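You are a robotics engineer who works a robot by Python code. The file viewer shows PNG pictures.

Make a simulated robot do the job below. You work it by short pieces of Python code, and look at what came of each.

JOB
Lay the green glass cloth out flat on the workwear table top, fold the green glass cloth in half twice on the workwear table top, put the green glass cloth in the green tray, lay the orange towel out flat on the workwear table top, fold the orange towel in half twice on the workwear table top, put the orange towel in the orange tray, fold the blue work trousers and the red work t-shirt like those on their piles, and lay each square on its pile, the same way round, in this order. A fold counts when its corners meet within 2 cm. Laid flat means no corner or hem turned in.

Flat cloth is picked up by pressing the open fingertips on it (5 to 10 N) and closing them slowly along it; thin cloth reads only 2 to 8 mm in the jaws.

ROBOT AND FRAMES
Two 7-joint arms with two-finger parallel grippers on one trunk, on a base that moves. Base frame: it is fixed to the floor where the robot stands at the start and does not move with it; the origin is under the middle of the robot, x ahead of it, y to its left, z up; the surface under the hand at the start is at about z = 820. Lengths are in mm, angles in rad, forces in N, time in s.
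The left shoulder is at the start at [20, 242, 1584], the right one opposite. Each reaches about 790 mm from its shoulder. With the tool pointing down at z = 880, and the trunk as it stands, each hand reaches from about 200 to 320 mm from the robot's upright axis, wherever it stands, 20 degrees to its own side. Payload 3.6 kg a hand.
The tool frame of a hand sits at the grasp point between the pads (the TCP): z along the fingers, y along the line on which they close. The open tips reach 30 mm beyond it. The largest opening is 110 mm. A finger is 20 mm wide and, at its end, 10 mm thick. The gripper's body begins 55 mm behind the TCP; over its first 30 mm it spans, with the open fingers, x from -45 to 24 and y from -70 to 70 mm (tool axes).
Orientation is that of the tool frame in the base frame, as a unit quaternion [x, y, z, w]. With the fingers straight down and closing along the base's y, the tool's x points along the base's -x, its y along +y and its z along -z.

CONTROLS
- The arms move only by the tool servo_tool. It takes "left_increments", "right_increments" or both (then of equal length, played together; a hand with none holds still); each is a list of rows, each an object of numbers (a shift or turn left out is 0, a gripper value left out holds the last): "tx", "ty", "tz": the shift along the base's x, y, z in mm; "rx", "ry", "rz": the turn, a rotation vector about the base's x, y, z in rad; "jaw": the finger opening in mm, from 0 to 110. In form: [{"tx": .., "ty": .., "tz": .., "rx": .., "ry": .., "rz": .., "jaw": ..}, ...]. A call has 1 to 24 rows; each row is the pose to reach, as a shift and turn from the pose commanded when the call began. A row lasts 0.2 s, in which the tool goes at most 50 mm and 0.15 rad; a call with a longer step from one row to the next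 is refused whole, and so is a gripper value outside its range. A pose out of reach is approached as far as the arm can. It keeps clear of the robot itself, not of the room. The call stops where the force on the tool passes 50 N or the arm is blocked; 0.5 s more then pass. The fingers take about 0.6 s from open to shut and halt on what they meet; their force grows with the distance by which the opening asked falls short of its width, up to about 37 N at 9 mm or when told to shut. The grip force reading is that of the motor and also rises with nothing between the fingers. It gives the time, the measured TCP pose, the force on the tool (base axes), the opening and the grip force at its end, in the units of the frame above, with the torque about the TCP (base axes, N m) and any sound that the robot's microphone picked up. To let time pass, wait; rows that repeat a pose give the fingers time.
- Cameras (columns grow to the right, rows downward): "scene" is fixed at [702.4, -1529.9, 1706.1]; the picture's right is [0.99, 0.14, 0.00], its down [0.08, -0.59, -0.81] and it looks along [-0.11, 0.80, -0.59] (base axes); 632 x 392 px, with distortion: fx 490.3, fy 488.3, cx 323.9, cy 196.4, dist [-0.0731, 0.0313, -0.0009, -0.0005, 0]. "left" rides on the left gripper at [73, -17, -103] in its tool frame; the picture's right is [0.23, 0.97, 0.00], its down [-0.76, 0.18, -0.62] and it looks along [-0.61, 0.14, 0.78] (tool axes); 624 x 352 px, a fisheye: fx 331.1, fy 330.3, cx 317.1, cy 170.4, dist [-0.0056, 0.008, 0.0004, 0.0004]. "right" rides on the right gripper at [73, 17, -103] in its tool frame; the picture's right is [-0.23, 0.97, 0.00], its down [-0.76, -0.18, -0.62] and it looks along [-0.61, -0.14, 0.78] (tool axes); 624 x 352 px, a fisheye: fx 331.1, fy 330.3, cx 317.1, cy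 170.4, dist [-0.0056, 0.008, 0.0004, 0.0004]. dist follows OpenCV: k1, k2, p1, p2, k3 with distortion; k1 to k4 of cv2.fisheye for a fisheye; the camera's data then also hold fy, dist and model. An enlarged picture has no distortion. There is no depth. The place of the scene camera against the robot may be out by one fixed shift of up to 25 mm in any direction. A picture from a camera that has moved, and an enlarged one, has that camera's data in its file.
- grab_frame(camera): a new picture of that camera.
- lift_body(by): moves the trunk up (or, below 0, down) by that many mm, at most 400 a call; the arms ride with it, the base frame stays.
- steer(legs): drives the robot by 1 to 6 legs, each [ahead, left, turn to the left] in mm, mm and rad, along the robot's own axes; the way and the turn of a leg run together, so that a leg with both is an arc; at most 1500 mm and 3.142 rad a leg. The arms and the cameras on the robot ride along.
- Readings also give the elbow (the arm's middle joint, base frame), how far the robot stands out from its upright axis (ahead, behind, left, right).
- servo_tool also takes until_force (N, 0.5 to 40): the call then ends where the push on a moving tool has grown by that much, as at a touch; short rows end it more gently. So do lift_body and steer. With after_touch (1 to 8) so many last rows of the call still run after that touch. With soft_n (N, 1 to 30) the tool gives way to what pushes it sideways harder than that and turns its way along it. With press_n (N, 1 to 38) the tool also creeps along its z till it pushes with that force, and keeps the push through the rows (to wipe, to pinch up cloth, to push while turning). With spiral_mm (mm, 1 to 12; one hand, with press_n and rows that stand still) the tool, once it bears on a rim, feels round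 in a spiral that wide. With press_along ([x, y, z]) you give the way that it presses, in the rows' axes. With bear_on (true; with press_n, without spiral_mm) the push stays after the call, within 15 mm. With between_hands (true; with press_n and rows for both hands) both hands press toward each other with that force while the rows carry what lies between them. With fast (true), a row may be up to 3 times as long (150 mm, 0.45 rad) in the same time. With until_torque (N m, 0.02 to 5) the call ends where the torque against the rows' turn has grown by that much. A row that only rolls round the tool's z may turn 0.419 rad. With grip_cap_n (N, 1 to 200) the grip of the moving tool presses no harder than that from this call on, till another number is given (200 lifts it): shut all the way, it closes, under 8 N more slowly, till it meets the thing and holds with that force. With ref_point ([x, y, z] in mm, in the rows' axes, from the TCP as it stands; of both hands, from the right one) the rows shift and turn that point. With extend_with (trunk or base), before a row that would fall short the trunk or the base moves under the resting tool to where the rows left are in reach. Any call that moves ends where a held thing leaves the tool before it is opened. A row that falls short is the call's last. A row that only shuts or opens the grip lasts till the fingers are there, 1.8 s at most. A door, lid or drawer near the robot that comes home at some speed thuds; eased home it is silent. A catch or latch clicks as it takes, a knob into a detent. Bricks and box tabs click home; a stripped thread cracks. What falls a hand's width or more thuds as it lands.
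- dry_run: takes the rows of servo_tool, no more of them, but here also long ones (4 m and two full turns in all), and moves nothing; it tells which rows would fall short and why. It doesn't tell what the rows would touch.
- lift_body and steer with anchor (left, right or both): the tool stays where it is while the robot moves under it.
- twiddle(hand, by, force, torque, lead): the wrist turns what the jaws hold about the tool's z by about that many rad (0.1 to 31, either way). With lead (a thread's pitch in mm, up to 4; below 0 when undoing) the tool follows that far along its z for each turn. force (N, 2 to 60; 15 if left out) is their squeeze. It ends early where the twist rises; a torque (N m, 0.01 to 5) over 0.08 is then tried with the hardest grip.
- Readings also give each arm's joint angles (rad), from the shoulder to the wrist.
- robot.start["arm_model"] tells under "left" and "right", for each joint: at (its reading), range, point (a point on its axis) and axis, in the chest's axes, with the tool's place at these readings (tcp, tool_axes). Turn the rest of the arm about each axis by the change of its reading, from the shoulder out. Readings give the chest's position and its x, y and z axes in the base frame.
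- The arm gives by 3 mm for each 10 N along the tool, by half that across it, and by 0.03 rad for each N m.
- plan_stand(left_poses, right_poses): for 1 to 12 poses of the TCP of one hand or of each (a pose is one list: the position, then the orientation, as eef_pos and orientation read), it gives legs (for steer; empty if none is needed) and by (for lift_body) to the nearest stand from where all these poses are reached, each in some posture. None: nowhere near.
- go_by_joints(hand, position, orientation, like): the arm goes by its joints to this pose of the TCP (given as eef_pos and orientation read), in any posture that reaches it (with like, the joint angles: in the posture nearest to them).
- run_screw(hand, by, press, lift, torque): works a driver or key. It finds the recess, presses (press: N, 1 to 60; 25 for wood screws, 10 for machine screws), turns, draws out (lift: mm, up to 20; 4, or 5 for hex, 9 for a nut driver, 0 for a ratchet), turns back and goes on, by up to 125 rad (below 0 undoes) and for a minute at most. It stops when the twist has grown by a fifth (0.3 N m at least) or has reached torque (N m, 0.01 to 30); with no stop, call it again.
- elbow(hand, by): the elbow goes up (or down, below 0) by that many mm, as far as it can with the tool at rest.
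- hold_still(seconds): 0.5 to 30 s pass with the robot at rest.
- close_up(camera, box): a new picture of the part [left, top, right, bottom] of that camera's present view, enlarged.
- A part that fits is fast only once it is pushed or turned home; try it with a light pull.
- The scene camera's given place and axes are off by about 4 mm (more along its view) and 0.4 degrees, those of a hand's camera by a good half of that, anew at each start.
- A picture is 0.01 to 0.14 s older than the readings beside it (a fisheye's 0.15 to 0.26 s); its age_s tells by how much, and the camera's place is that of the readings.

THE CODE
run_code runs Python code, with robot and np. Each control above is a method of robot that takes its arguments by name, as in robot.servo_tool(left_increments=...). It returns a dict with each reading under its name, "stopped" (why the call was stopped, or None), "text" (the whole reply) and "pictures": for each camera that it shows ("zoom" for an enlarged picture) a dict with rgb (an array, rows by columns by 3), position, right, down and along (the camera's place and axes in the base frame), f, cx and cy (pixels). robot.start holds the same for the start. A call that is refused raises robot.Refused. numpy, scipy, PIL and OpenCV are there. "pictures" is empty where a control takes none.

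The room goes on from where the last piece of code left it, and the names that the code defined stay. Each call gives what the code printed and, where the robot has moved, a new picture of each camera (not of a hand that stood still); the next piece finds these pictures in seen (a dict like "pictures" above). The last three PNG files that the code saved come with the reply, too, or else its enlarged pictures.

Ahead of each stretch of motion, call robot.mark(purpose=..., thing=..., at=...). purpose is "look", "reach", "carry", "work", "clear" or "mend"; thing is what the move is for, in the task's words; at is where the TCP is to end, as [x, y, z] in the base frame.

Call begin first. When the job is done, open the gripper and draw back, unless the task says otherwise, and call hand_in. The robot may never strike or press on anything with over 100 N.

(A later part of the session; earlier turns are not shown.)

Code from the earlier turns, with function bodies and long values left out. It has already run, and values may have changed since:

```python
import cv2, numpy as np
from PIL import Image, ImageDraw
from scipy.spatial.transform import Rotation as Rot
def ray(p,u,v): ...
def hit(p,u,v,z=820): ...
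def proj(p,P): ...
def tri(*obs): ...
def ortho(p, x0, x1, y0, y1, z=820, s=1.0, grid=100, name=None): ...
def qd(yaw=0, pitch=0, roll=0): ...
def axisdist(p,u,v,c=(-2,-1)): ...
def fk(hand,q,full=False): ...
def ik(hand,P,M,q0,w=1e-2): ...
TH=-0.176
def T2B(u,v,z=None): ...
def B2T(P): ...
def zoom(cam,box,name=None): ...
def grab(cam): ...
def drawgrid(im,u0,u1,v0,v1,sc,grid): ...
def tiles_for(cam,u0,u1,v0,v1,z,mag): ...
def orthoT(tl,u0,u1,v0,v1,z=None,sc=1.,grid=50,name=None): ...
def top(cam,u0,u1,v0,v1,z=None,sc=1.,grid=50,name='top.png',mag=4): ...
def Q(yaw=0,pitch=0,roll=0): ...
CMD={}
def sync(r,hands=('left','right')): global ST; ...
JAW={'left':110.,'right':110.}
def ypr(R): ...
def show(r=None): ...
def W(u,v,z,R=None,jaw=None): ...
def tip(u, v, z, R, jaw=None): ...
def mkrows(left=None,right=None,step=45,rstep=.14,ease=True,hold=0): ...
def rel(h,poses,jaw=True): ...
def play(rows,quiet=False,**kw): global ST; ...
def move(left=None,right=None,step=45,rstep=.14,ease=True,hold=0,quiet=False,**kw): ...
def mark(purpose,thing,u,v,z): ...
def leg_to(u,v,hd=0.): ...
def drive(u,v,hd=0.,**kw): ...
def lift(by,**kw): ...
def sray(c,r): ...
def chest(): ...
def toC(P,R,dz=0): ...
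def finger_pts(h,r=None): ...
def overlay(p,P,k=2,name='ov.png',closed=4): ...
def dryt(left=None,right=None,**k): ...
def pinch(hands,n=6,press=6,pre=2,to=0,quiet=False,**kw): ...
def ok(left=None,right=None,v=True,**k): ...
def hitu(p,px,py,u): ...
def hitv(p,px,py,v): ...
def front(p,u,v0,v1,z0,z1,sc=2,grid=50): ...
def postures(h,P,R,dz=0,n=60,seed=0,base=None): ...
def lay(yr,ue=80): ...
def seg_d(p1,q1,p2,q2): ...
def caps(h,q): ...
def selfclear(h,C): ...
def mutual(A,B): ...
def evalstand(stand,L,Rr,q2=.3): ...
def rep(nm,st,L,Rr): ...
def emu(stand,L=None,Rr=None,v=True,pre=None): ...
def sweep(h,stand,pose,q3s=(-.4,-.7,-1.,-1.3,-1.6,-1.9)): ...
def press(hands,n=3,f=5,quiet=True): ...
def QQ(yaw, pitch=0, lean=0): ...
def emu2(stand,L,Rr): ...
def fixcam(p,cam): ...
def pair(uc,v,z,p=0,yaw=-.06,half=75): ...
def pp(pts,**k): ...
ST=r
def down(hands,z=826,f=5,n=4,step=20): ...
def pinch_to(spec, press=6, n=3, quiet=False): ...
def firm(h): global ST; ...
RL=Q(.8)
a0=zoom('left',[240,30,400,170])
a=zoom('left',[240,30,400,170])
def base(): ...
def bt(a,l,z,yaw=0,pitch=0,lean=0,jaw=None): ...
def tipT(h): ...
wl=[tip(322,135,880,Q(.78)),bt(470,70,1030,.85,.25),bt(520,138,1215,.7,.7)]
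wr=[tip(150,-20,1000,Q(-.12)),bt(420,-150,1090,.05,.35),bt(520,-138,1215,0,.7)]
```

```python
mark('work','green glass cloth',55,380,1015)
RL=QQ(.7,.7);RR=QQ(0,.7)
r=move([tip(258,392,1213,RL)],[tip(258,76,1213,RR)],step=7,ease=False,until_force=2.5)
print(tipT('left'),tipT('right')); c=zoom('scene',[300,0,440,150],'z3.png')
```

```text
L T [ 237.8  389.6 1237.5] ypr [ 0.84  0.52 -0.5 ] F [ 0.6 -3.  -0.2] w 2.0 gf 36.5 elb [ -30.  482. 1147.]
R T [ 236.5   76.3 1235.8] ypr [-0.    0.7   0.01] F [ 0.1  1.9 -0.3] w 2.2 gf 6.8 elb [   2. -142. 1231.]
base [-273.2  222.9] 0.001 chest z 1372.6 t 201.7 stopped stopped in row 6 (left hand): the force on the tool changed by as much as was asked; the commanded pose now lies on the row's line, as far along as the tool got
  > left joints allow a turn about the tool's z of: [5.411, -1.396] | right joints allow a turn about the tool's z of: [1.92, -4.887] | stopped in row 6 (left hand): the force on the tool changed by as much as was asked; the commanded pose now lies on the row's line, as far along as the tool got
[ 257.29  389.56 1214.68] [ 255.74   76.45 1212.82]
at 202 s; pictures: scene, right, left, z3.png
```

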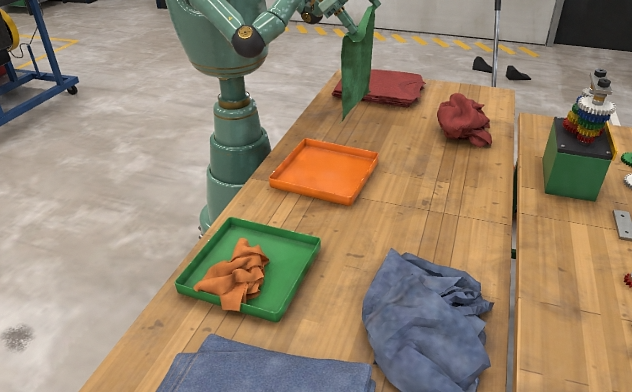

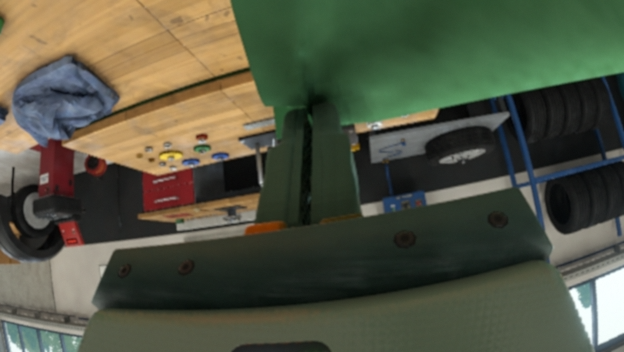

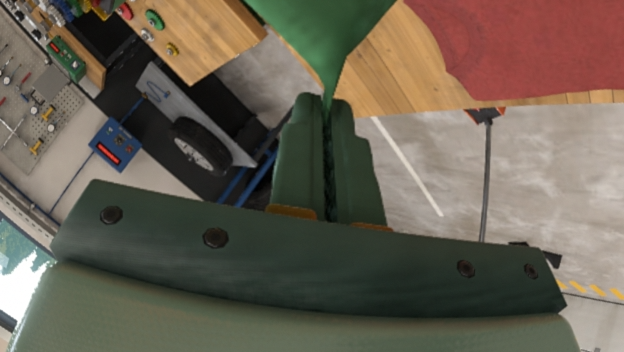

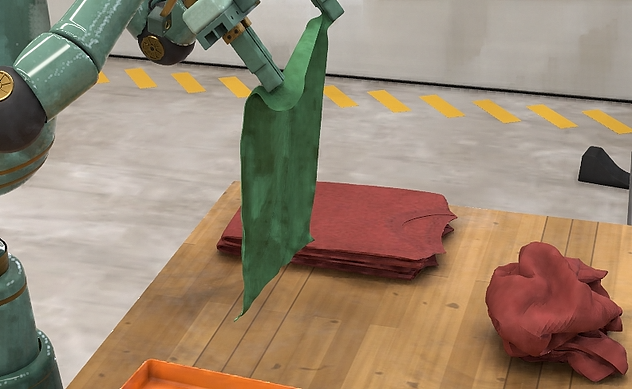

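```python
path=[(258,1180,.66),(222,1135,.56),(135,1058,.36),(58,995,.2)]
wl=[tip(u,381,z,QQ(.72,p)) for u,z,p in path]; wr=[tip(u,72,z,QQ(0,p)) for u,z,p in path]
if ok(wl,wr):
    r=move(wl,wr,step=28)
    tl=top('scene',0,330,-10,450,z=822,sc=2,name='z2.png',mag=5); c=zoom('scene',[285,40,395,150],'z3.png')
```

```text
L T [  49.8  382.4 1023.3] ypr [ 0.72  0.15 -0.13] F [-0.3 -1.8 -0.5] w 2.0 gf 37.0 elb [-217.  477. 1060.]
R T [  51.9   69.5 1024.6] ypr [ 0.    0.2  -0.01] F [0.4 1.  0.2] w 2.2 gf 7.9 elb [-100. -185. 1152.]
base [-273.1  222.9] 0.001 chest z 1372.5 t 205.8 stopped None
  > left joints allow a turn about the tool's z of: [5.585, -0.349] | right joints allow a turn about the tool's z of: [1.047, -5.061]
at 207 s; pictures: scene, right, left, z2.png, z3.png
```

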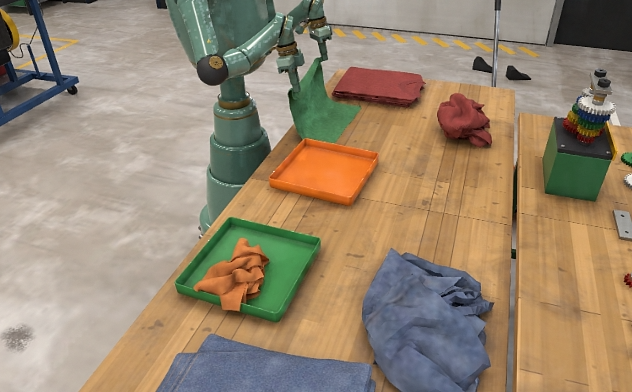

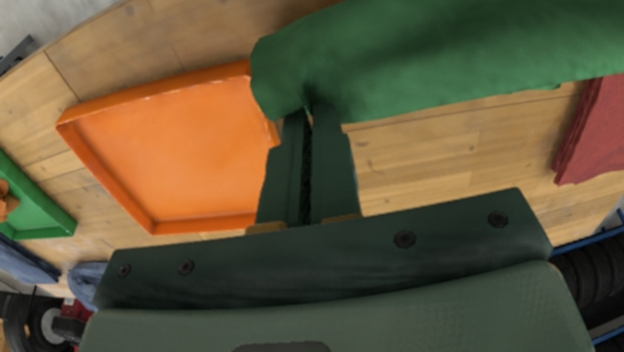

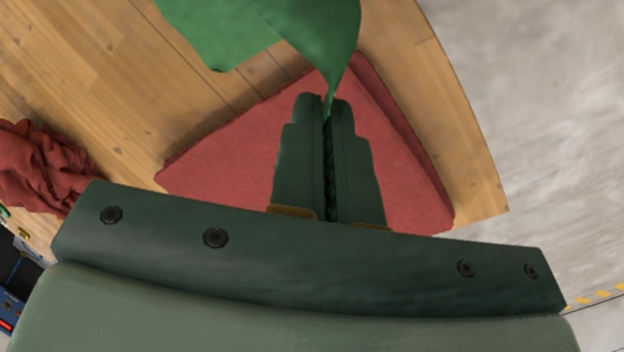

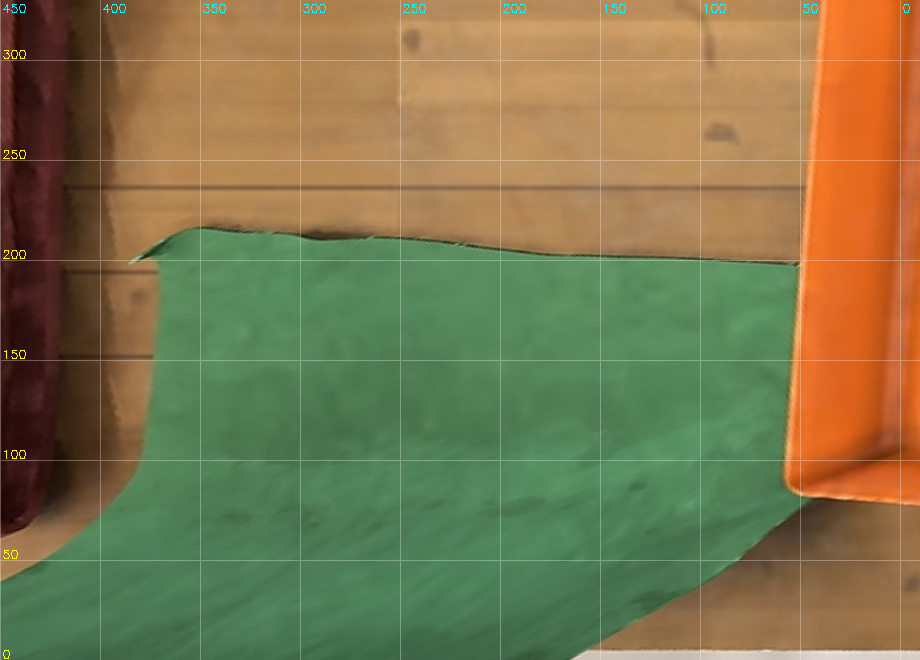

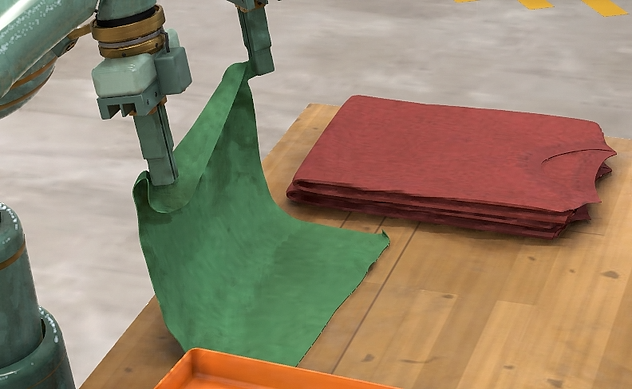

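```python
mark('work','green glass cloth',208,364,858)
path=[(80,958,.17),(135,905,.1),(185,852,.03),(209,829,0)]
wl=[tip(u,vv,z,QQ(.76,p)) for (u,z,p),vv in zip(path,(377,371,366,365))]; wr=[tip(u-d,vv,z,QQ(-.04,p)) for (u,z,p),vv,d in zip(path,(69,64,59,58),(12,22,29,31))]
if ok(wl,wr):
    r=move(wl,wr,step=24)
    a=zoom('left',[200,0,440,180]);b=zoom('right',[190,0,430,180]); Image.fromarray(np.hstack([a['rgb'],b['rgb']])[50:550]).save('z1.png')
    tl=top('scene',0,280,-10,450,z=823,sc=2,name='z2.png',mag=5)
```

```text
L T [208.6 368.5 858.9] ypr [ 0.76 -0.01  0.  ] F [ 1.1 -1.2  0.5] w 2.0 gf 37.2 elb [ -52.  464. 1126.]
R T [178.9  56.2 859.7] ypr [-0.04 -0.   -0.01] F [0.4 0.2 3.1] w 2.2 gf 7.4 elb [ -56.  -90. 1136.]
base [-273.2  222.9] 0.001 chest z 1372.5 t 209.2 stopped None
  > left joints allow a turn about the tool's z of: [4.712, -1.571] | right joints allow a turn about the tool's z of: [2.269, -4.189]
at 209 s; pictures: scene, right, left, z1.png, z2.png
```

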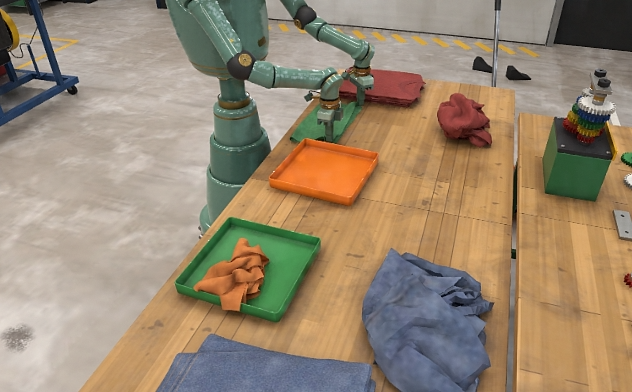

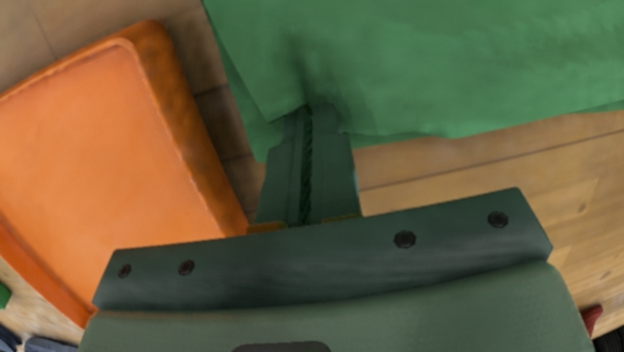

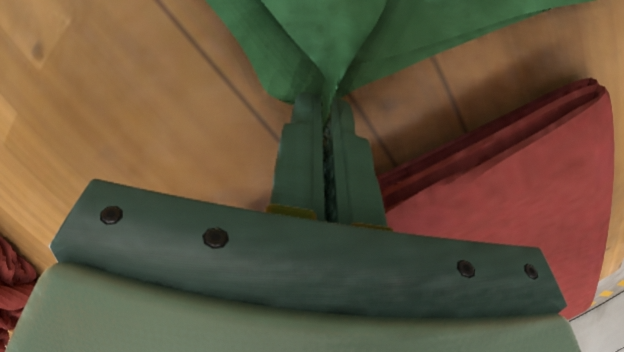

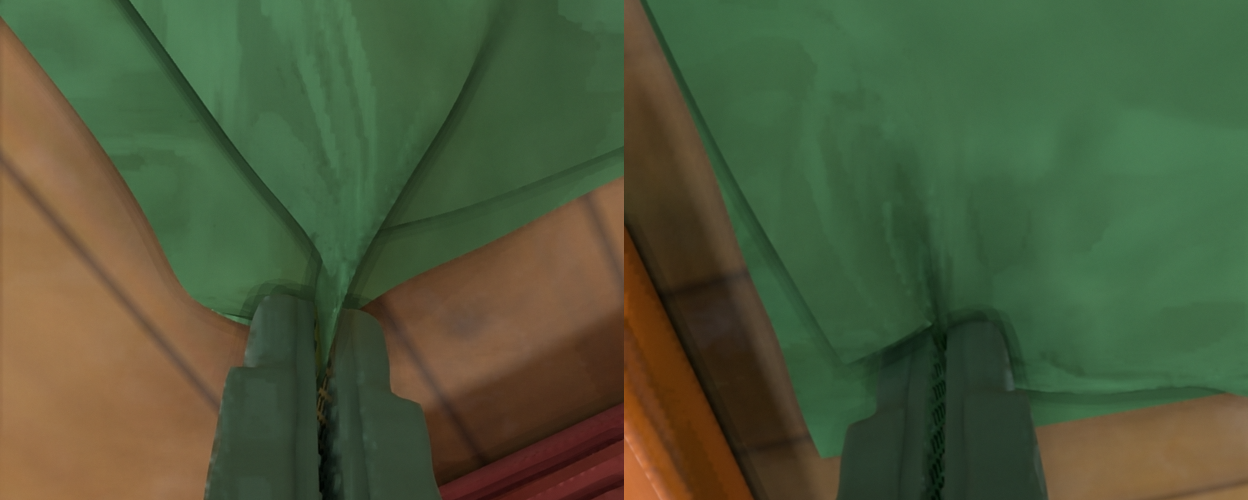

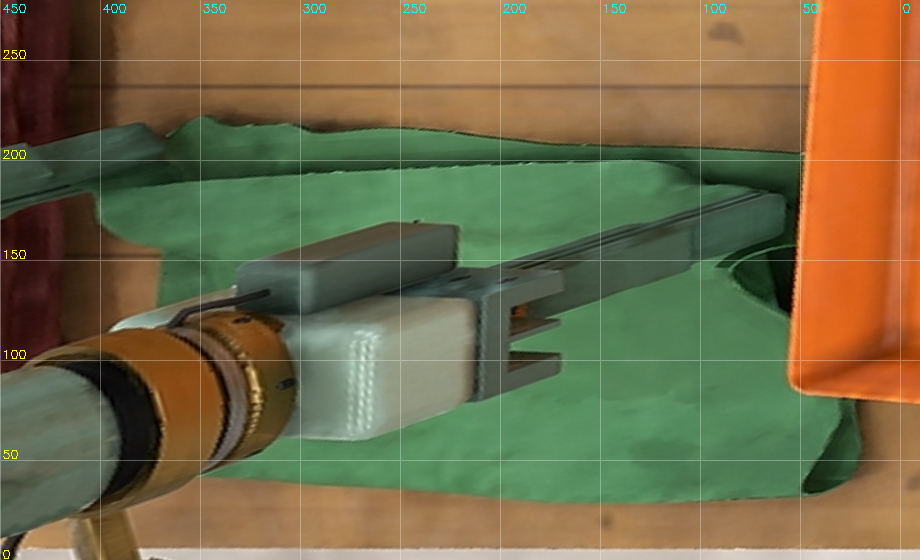

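```python
RL=QQ(.76);RR=QQ(-.04)
r=move([tip(217,367,829,RL)],[tip(185,58,829,RR)],step=10,quiet=True)
mark('clear','green glass cloth',200,360,920)
r=move([tip(217,367,829,RL,14),tip(217,367,830,RL,26)],[tip(185,50,829,RR,16),tip(185,42,829,RR,32)],step=9,ease=False,quiet=True)
r=move([tip(220,370,860,RL,30),tip(200,360,910,Q(.1),30)],[tip(186,38,860,RR,32),tip(170,45,910,RR,32)],step=30)
a=orthoT(tiles_for('left',100,260,270,420,824,3),100,260,270,420,824,4,20);b=orthoT(tiles_for('right',100,260,-10,140,824,3),100,260,-10,140,824,4,20)
Image.fromarray(np.hstack([a,b])).save('z1.png')
tl=top('scene',0,280,-10,450,z=823,sc=2,name='z2.png',mag=5)
```

```text
L T [199.1 361.5 938.5] ypr [ 0.1  -0.01 -0.  ] F [0.4 0.8 0.8] w 29.7 gf 0.0 elb [ -60.  492. 1124.]
R T [171.6  42.8 940. ] ypr [-0.04  0.   -0.  ] F [-0.3  0.   0.3] w 31.5 gf 0.0 elb [ -54. -135. 1152.]
base [-273.1  222.9] 0.001 chest z 1372.5 t 213.1 stopped None
  > left joints allow a turn about the tool's z of: [4.363, -1.92] | right joints allow a turn about the tool's z of: [2.094, -4.363]
at 213 s; pictures: scene, right, left, z1.png, z2.png
```

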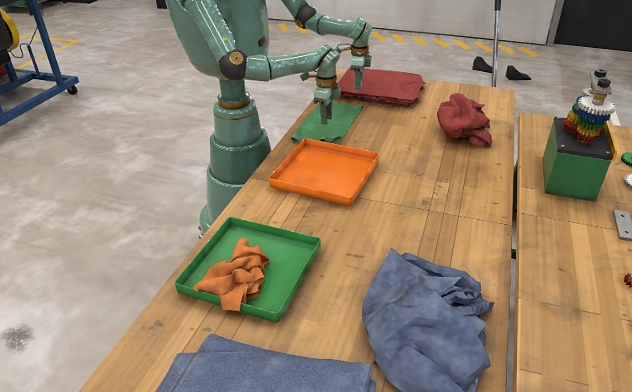

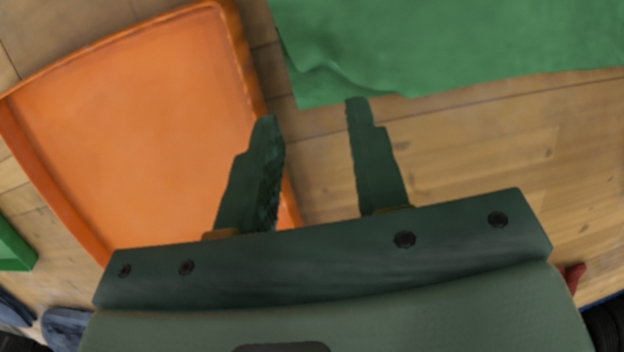

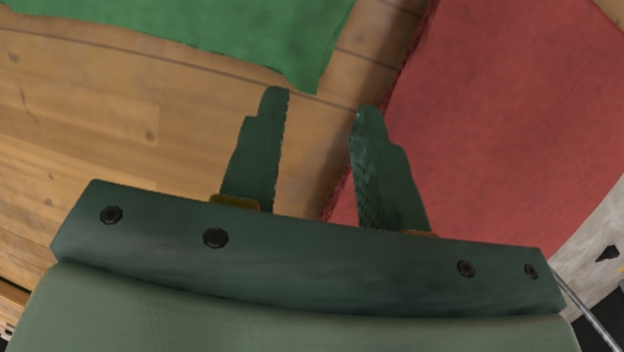

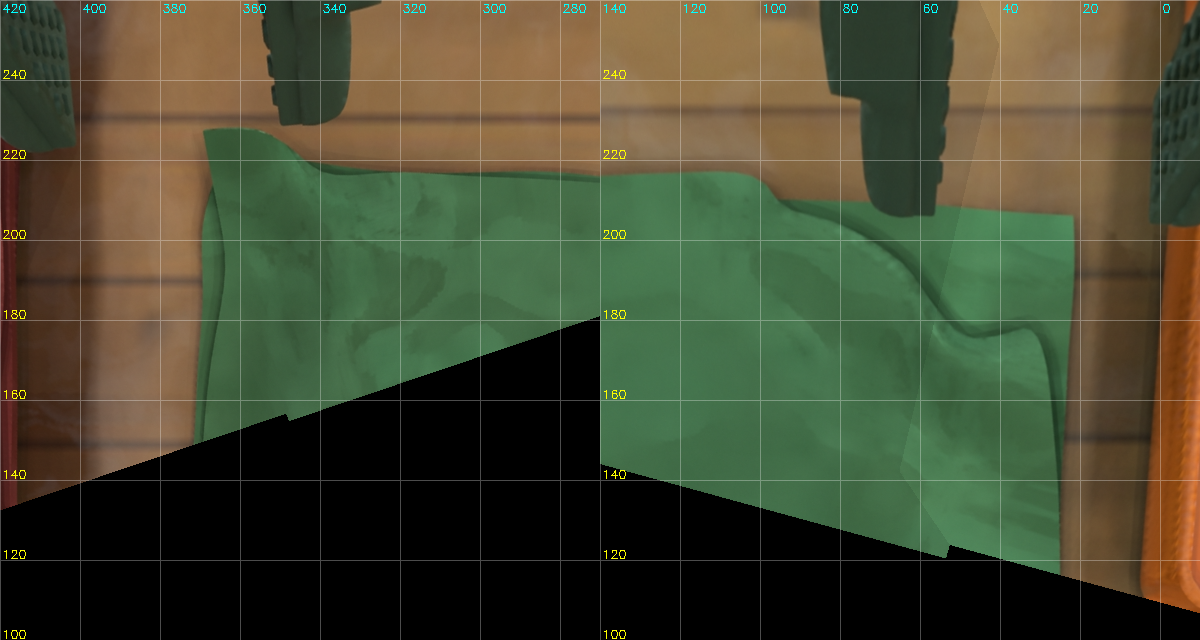

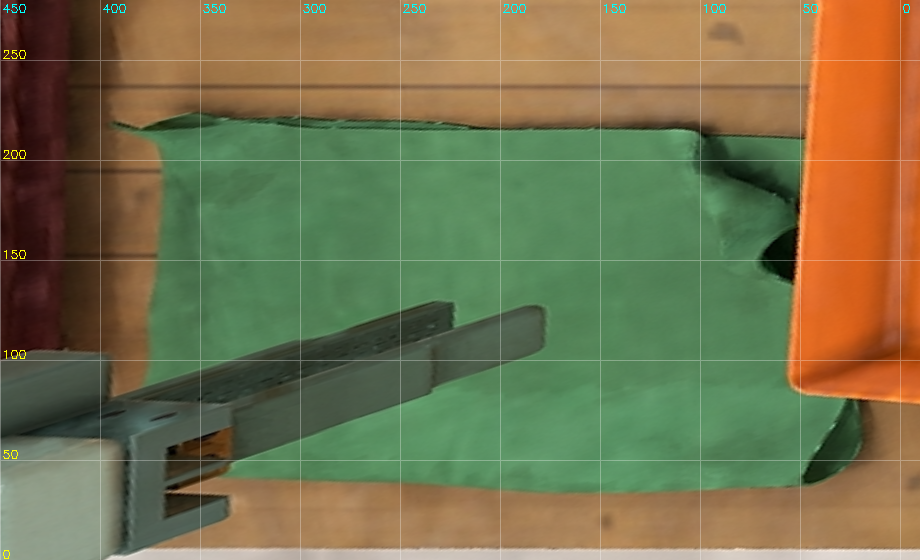

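```python
c=zoom('scene',[318,125,350,146]); d=zoom('scene',[345,98,377,119]); Image.fromarray(np.hstack([c['rgb'],d['rgb']])).save('z1.png'); b=zoom('right',[265,10,415,130],'z2.png')
```

```text
at 213 s; pictures: z1.png, z2.png
```

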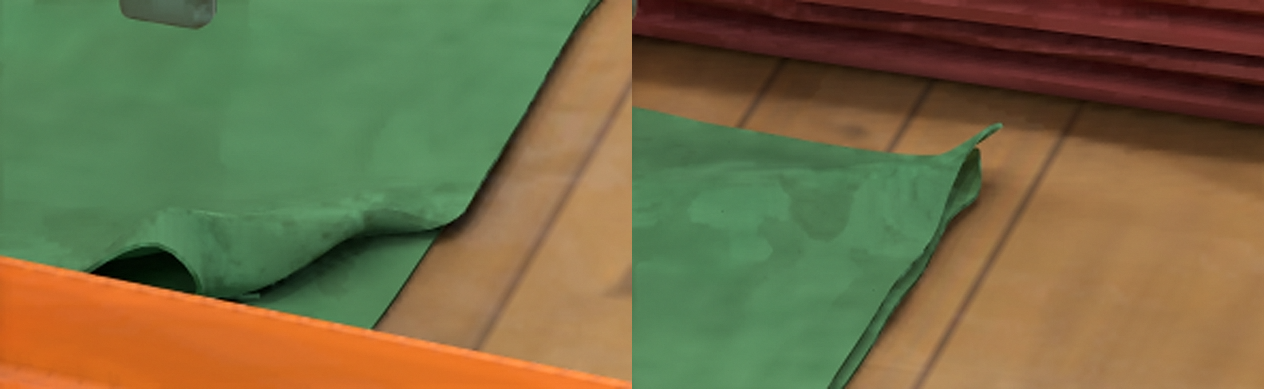

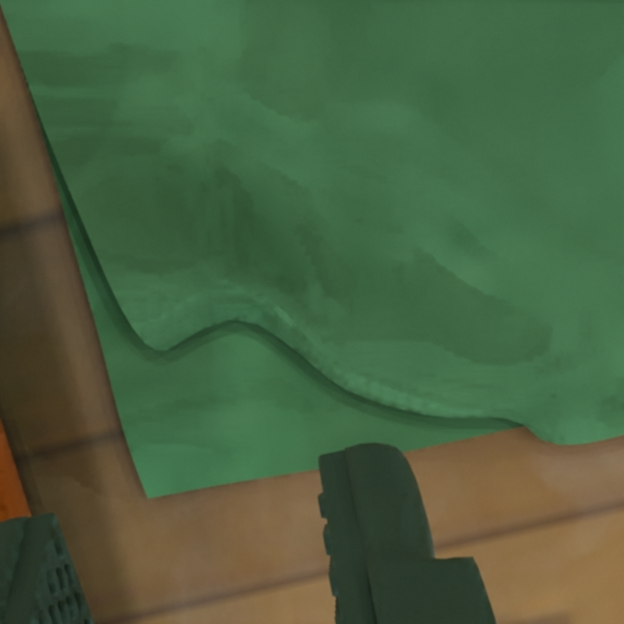

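```python
for px in[(85,272),(145,243),(185,262),(200,293),(258,297)]: print(px,hitv(c,*px,30))
mark('work','green glass cloth',160,45,880)
r=drive(-285,85,-.25)
RF=QQ(0,-.02);RN=QQ(0,.15)
wl=[tip(190,120,915,Q(-.05),20),tip(175,48,872,RF,3)];wr=[tip(50,-100,915,Q(-.15,.15),20),tip(48,42,872,QQ(0,.3),3)]
if ok(wl,wr):
    r=move(wl,wr)
    a=orthoT(tiles_for('left',120,240,-10,140,824,3),120,240,-10,140,824,4,20);b=orthoT(tiles_for('right',-10,110,-10,140,824,3),-10,110,-10,140,824,4,20)
    Image.fromarray(np.hstack([a,b])).save('z1.png')
```

```text
(85, 272) [146.31  30.   836.5 ]
(145, 243) [161.14  30.   846.67]
(185, 262) [170.85  30.   843.28]
(200, 293) [174.45  30.   835.68]
(258, 297) [188.56  30.   837.02]
L T [205.6 102.2 938. ] ypr [-0.15 -0.   -0.  ] F [-1.   0.3 -0.2] w 29.7 gf 0.1 elb [ -11.  292. 1119.]
R T [ 100.2 -199.7  939.9] ypr [-0.29 -0.   -0.01] F [-0.7 -0.2  0.5] w 31.5 gf 0.2 elb [-162. -317. 1151.]
base [-285.9   87.1] -0.248 chest z 1373.7 t 215.1 stopped None
L T [176.8  49.9 902. ] ypr [-0.01 -0.02  0.  ] F [-0.4 -0.6  0.1] w 3.0 gf 0.0 elb [ -23.  254. 1119.]
R T [ 40.5  44.3 902.6] ypr [ 0.    0.3  -0.01] F [-0.2  0.3 -0.1] w 8.3 gf 0.1 elb [-174. -199. 1096.]
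base [-285.9   87.2] -0.248 chest z 1373.7 t 217.1 stopped None
  > left joints allow a turn about the tool's z of: [4.538, -1.745] | right joints allow a turn about the tool's z of: [1.396, -5.236]
at 217 s; pictures: scene, right, left, z1.png
```

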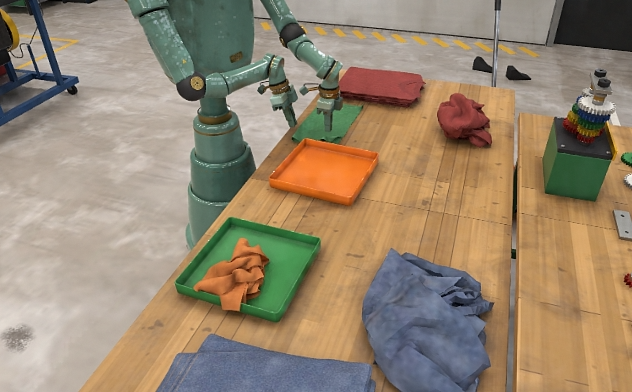

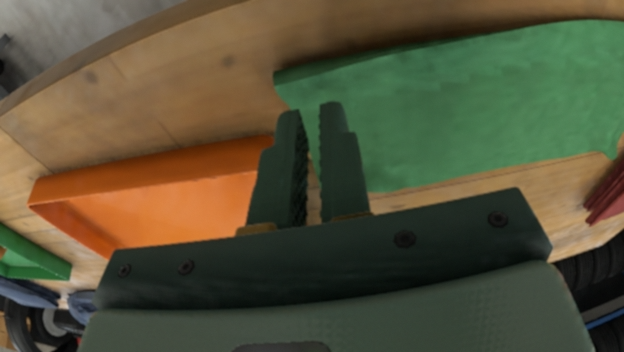

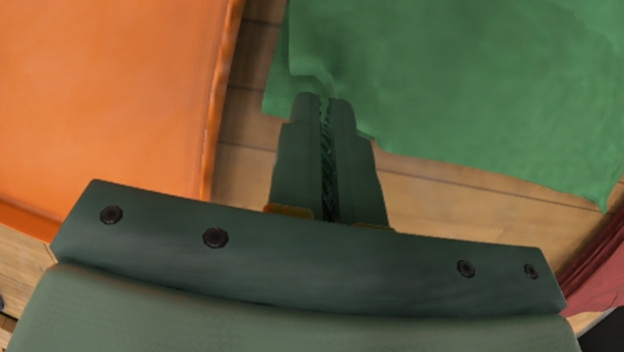

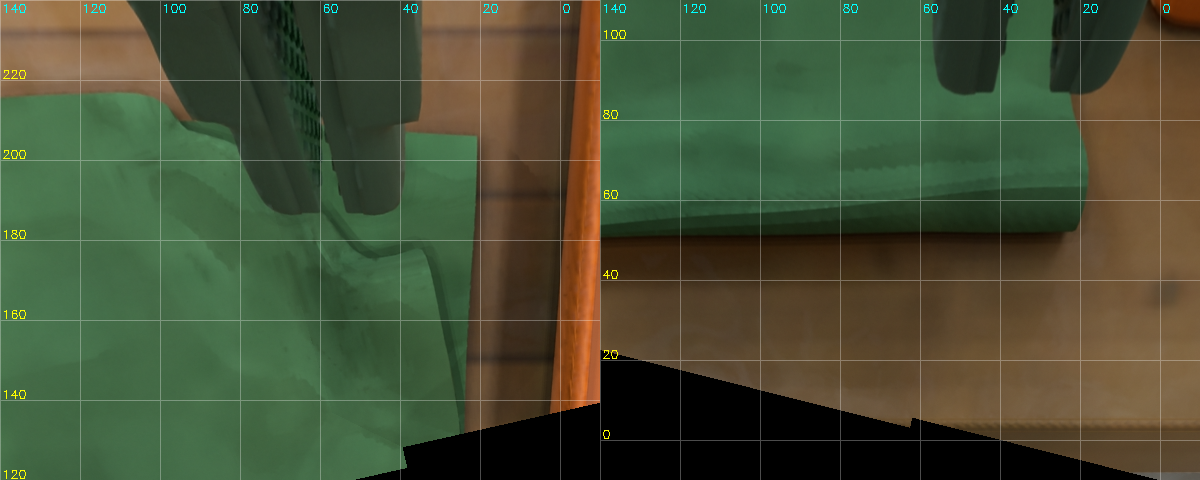

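```python
RN=QQ(0,.5);RF=QQ(-.7,-.03)
wl=[tip(175,46,868,RF,3),tip(166,45,850,RF,3),tip(157,44,837,RF,3),tip(150,43,826,RF,3)]
wr=[tip(52,44,850,RN,3),tip(58,44,831,RN,3),tip(58,44,829,RN,3),tip(58,44,827,RN,3)]
if ok(wl,wr):
    r=move(wl,wr,step=12,quiet=True)
    r=play({'right':[(CMD['right'][0],CMD['right'][1],JAW['right'])]*3},True,press_n=7,bear_on=True)
    show(); a=zoom('left',[220,20,420,180],'z1.png'); c=zoom('scene',[310,120,350,146],'z3.png')
```

```text
L T [149.4  41.7 856.8] ypr [-0.7  -0.03 -0.02] F [ 0.5 -0.1 -0.7] w 3.0 gf 0.1 elb [ -25.  254. 1116.]
R T [ 47.5  44.  852.9] ypr [-0.    0.51  0.  ] F [-2.3 -1.2 10.1] w 3.0 gf 0.0 elb [-185. -200. 1092.]
base [-285.9   87.2] -0.248 chest z 1372.3 t 220.6 stopped None
  > right joints allow a turn about the tool's z of: [1.571, -5.411]
at 221 s; pictures: scene, right, left, z1.png, z3.png
```

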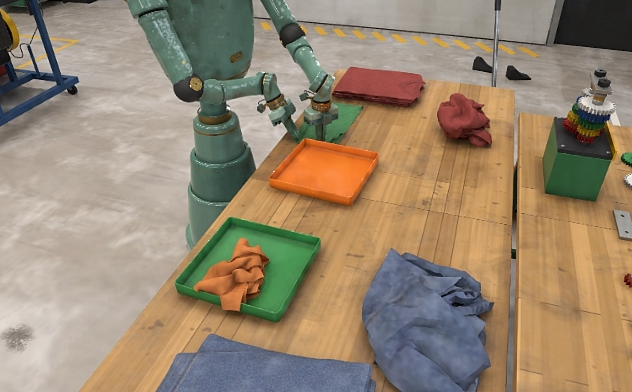

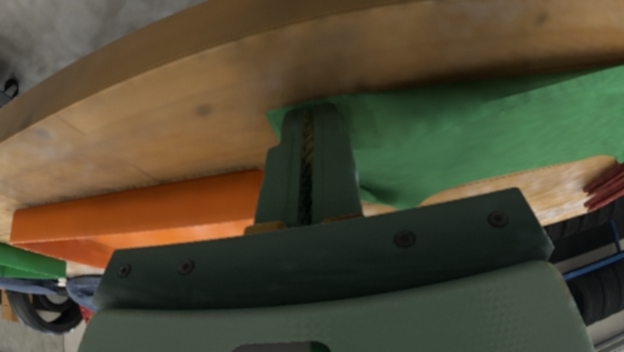

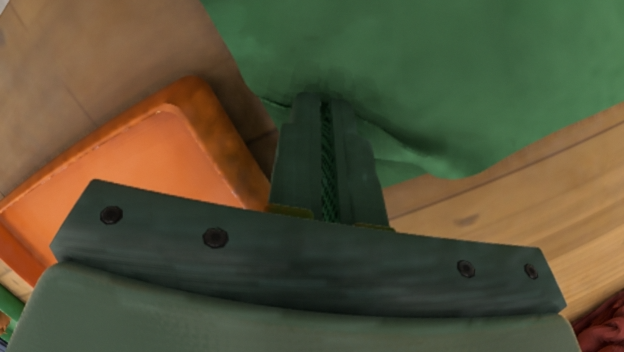

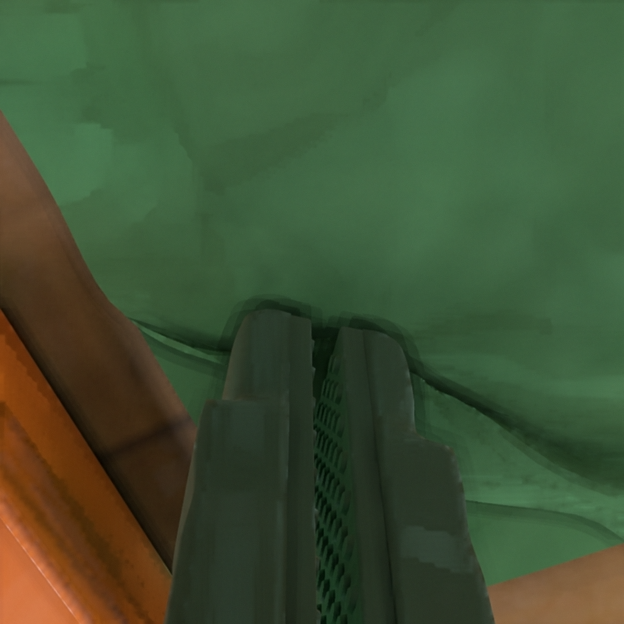

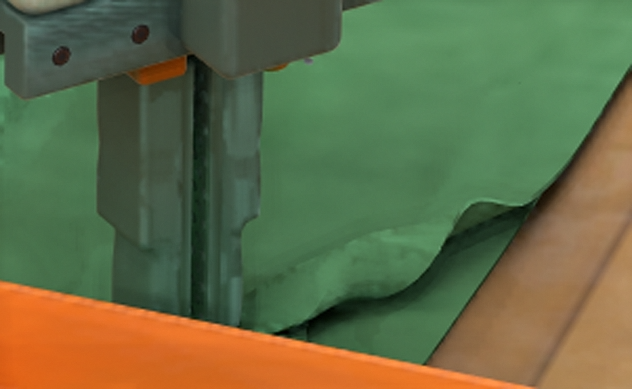

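```python
r=move([tip(152,43,840,RF,3),tip(185,42,868,QQ(-.3,-.03),3)],None,step=25)
a=orthoT(tiles_for('left',110,240,-10,140,824,3),110,240,-10,140,824,5,20,'z1.png'); c=zoom('scene',[316,125,350,146],'z3.png')
```

```text
L T [187.2  41.5 899.2] ypr [-0.3  -0.03 -0.01] F [-0.  -0.4  0.4] w 3.3 gf 0.0 elb [ -12.  241. 1133.]
R T [ 47.5  44.1 852.9] ypr [-0.   0.5  0. ] F [-0.8 -2.3  6.7] w 3.0 gf 0.5 elb [-185. -200. 1092.]
base [-285.9   87.2] -0.248 chest z 1372.2 t 222.1 stopped None
  > left joints allow a turn about the tool's z of: [4.189, -2.094]
at 222 s; pictures: scene, left, z1.png, z3.png
```

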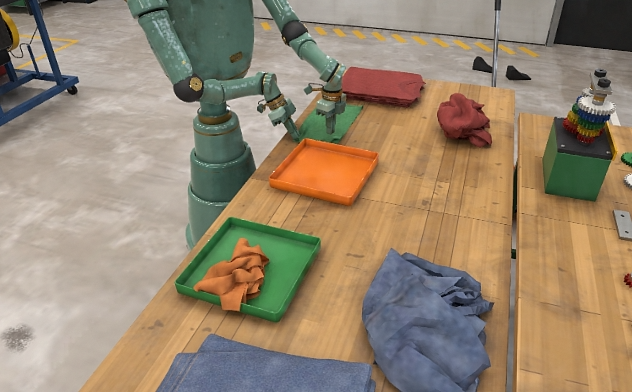

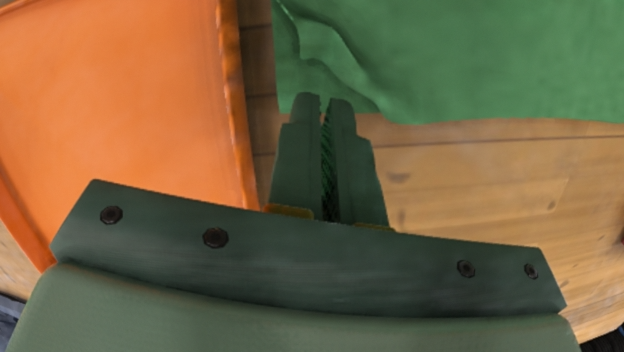

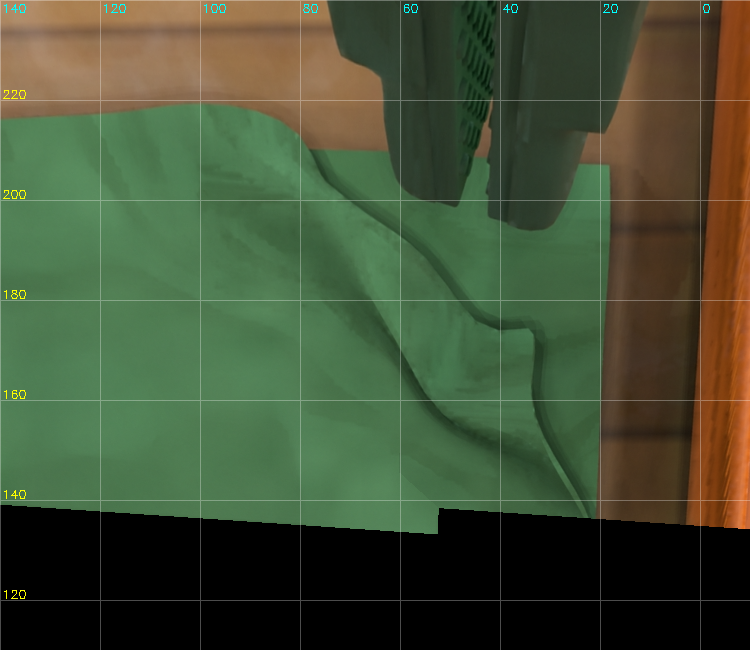

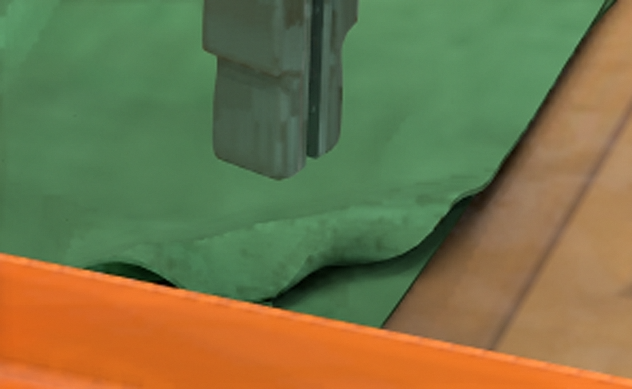

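```python
RF=QQ(-.4,-.0)
r=move([tip(168,42,842,RF,3),tip(166,42,826,RF,3)],None,step=18,quiet=True); r=press(['left'],3,3.5)
p=B2T(CMD['left'][0]); r=move([W(p[0]+32,p[1]-13,p[2],RF)],None,step=9,ease=False,press_n=3.5)
r=move([tip(198,30,838,RF,3),tip(203,42,868,QQ(-.1,-.02),28)],None,step=25,quiet=True)
a=orthoT(tiles_for('left',130,240,-10,140,824,3),130,240,-10,140,824,5,20,'z1.png'); c=zoom('scene',[316,125,350,146],'z3.png')
```

```text
L T [198.7  30.6 854.1] ypr [-0.4 -0.  -0. ] F [-2.   0.9  3.4] w 3.3 gf 0.1 elb [   0.  206. 1153.]
R T [ 46.8  45.3 852.4] ypr [-0.    0.51  0.01] F [-0.1 -0.9  7.7] w 3.1 gf 0.7 elb [-186. -197. 1093.]
base [-285.9   87.2] -0.248 chest z 1372.7 t 225.5 stopped None
  > left joints allow a turn about the tool's z of: [3.84, -2.269]
at 227 s; pictures: scene, left, z1.png, z3.png
```

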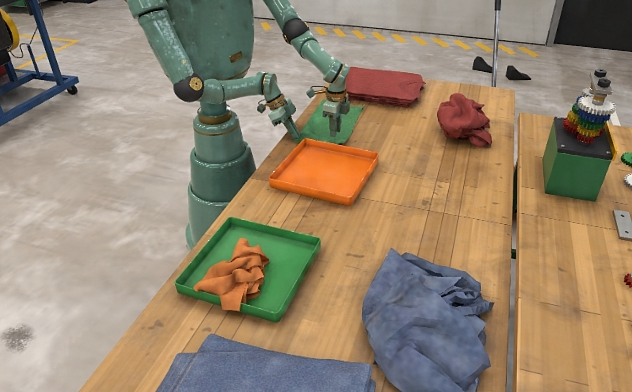

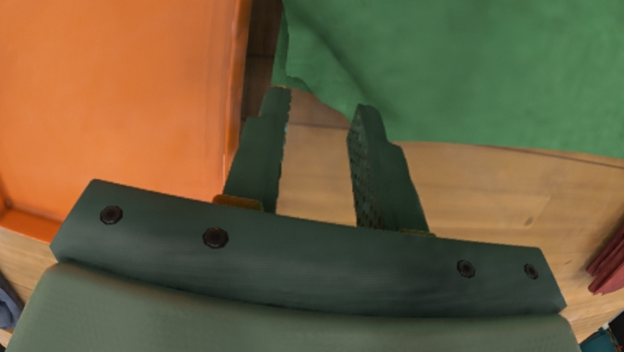

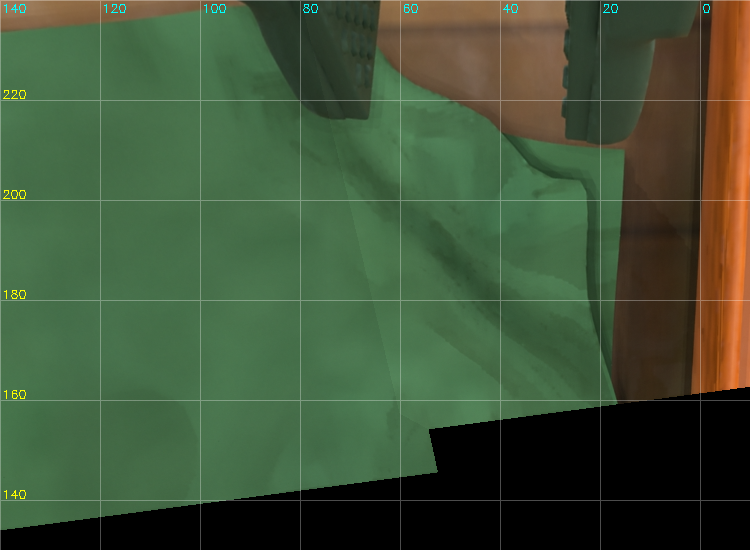

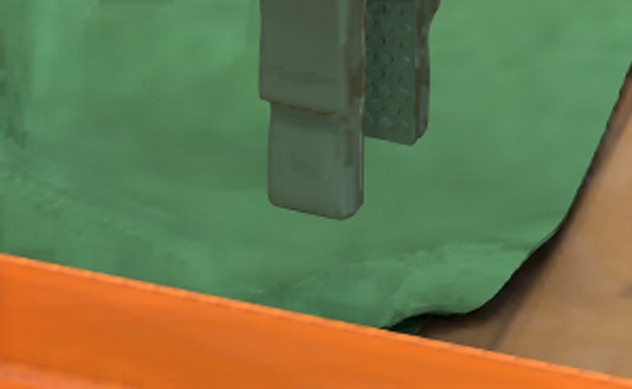

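```python
sync(ST)
r=move(None,[tip(58,44,842,QQ(0,.48),4),tip(55,40,872,QQ(0,.15),44)],step=25)
tl=top('scene',0,280,-10,450,z=823,sc=2,name='z2.png',mag=5)
a=orthoT(tiles_for('left',130,260,-10,420,824,2),130,260,-10,420,824,2.8,20);b=orthoT(tiles_for('right',0,130,-10,420,824,2),0,130,-10,420,824,2.8,20); Image.fromarray(np.vstack([a,b])).save('z1.png')
```

```text
L T [204.8  41.5 897.3] ypr [-0.1  -0.01  0.  ] F [ 0.5  0.3 -0.8] w 28.3 gf 0.1 elb [  -1.  235. 1144.]
R T [ 49.1  38.5 899.9] ypr [-0.    0.14  0.  ] F [0.  0.4 0.4] w 43.7 gf 0.1 elb [-158. -188. 1106.]
base [-285.9   87.2] -0.248 chest z 1373.6 t 228.0 stopped None
  > right joints allow a turn about the tool's z of: [1.396, -4.887]
at 228 s; pictures: scene, right, z2.png, z1.png
```

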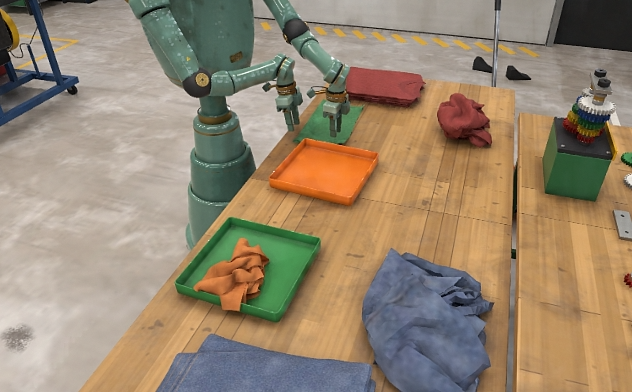

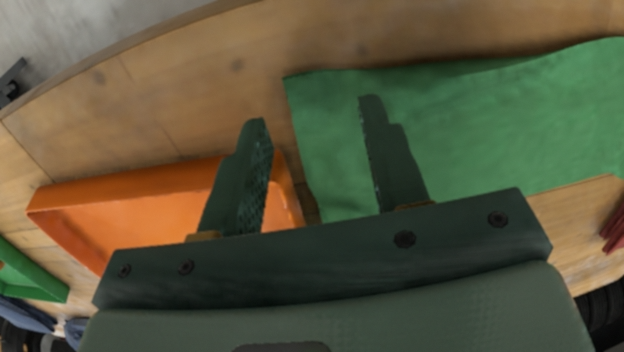

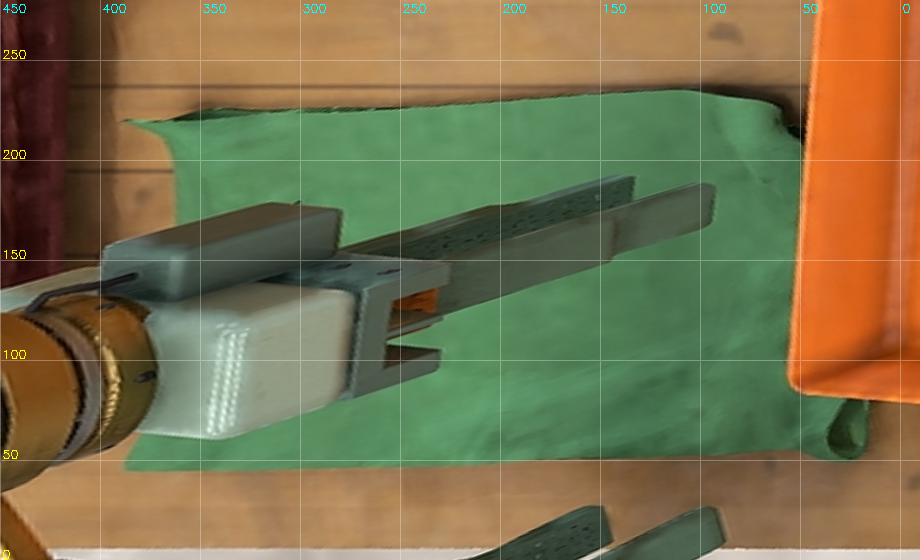

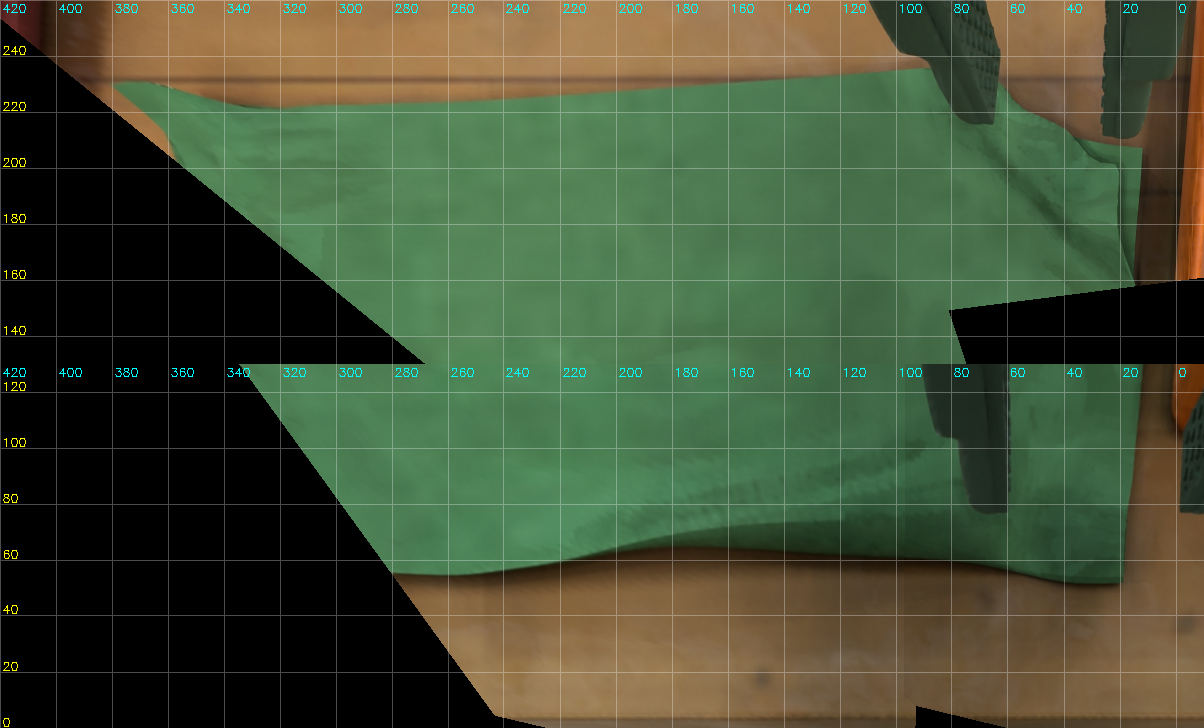

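```python
RN=QQ(0,.5);RF=QQ(-.6,-.02)
wl=[tip(200,36,850,RF,3),tip(198,32,835,RF,3),tip(198,32,826,RF,3)]
wr=[tip(78,42,855,RN,3),tip(92,42,835,RN,3),tip(92,42,828,RN,3)]
if ok(wl,wr):
    r=move(wl,wr,step=18,quiet=True); r=press(['left','right'],3,4)
    p=B2T(CMD['left'][0]); r=move([W(p[0]+4,p[1]-6,p[2],RF)],None,step=4,ease=False,press_n=3.5,quiet=True)
    r=play({'left':[(CMD['left'][0],CMD['left'][1],JAW['left'])]*3},True,press_n=10,bear_on=True)
    p=B2T(CMD['right'][0]); r=move(None,[W(p[0]-28,p[1]+3,p[2],RN)],step=7,ease=False,press_n=3.5)
    a=zoom('left',[220,0,440,180],'z1.png'); tl=top('scene',0,280,-10,450,z=823,sc=2,name='z2.png',mag=5)
```

```text
L T [201.8  25.9 854.2] ypr [-0.6  -0.02 -0.02] F [-7.6  0.2 10.8] w 2.4 gf 0.2 elb [   7.  192. 1172.]
R T [ 57.7  44.8 852.9] ypr [-0.    0.52 -0.  ] F [13.7 -1.  10.6] w 2.1 gf 0.0 elb [-184. -196. 1090.]
base [-285.8   87.2] -0.248 chest z 1374.2 t 234.3 stopped None
  > right joints allow a turn about the tool's z of: [1.571, -5.411]
at 234 s; pictures: scene, right, left, z1.png, z2.png
```

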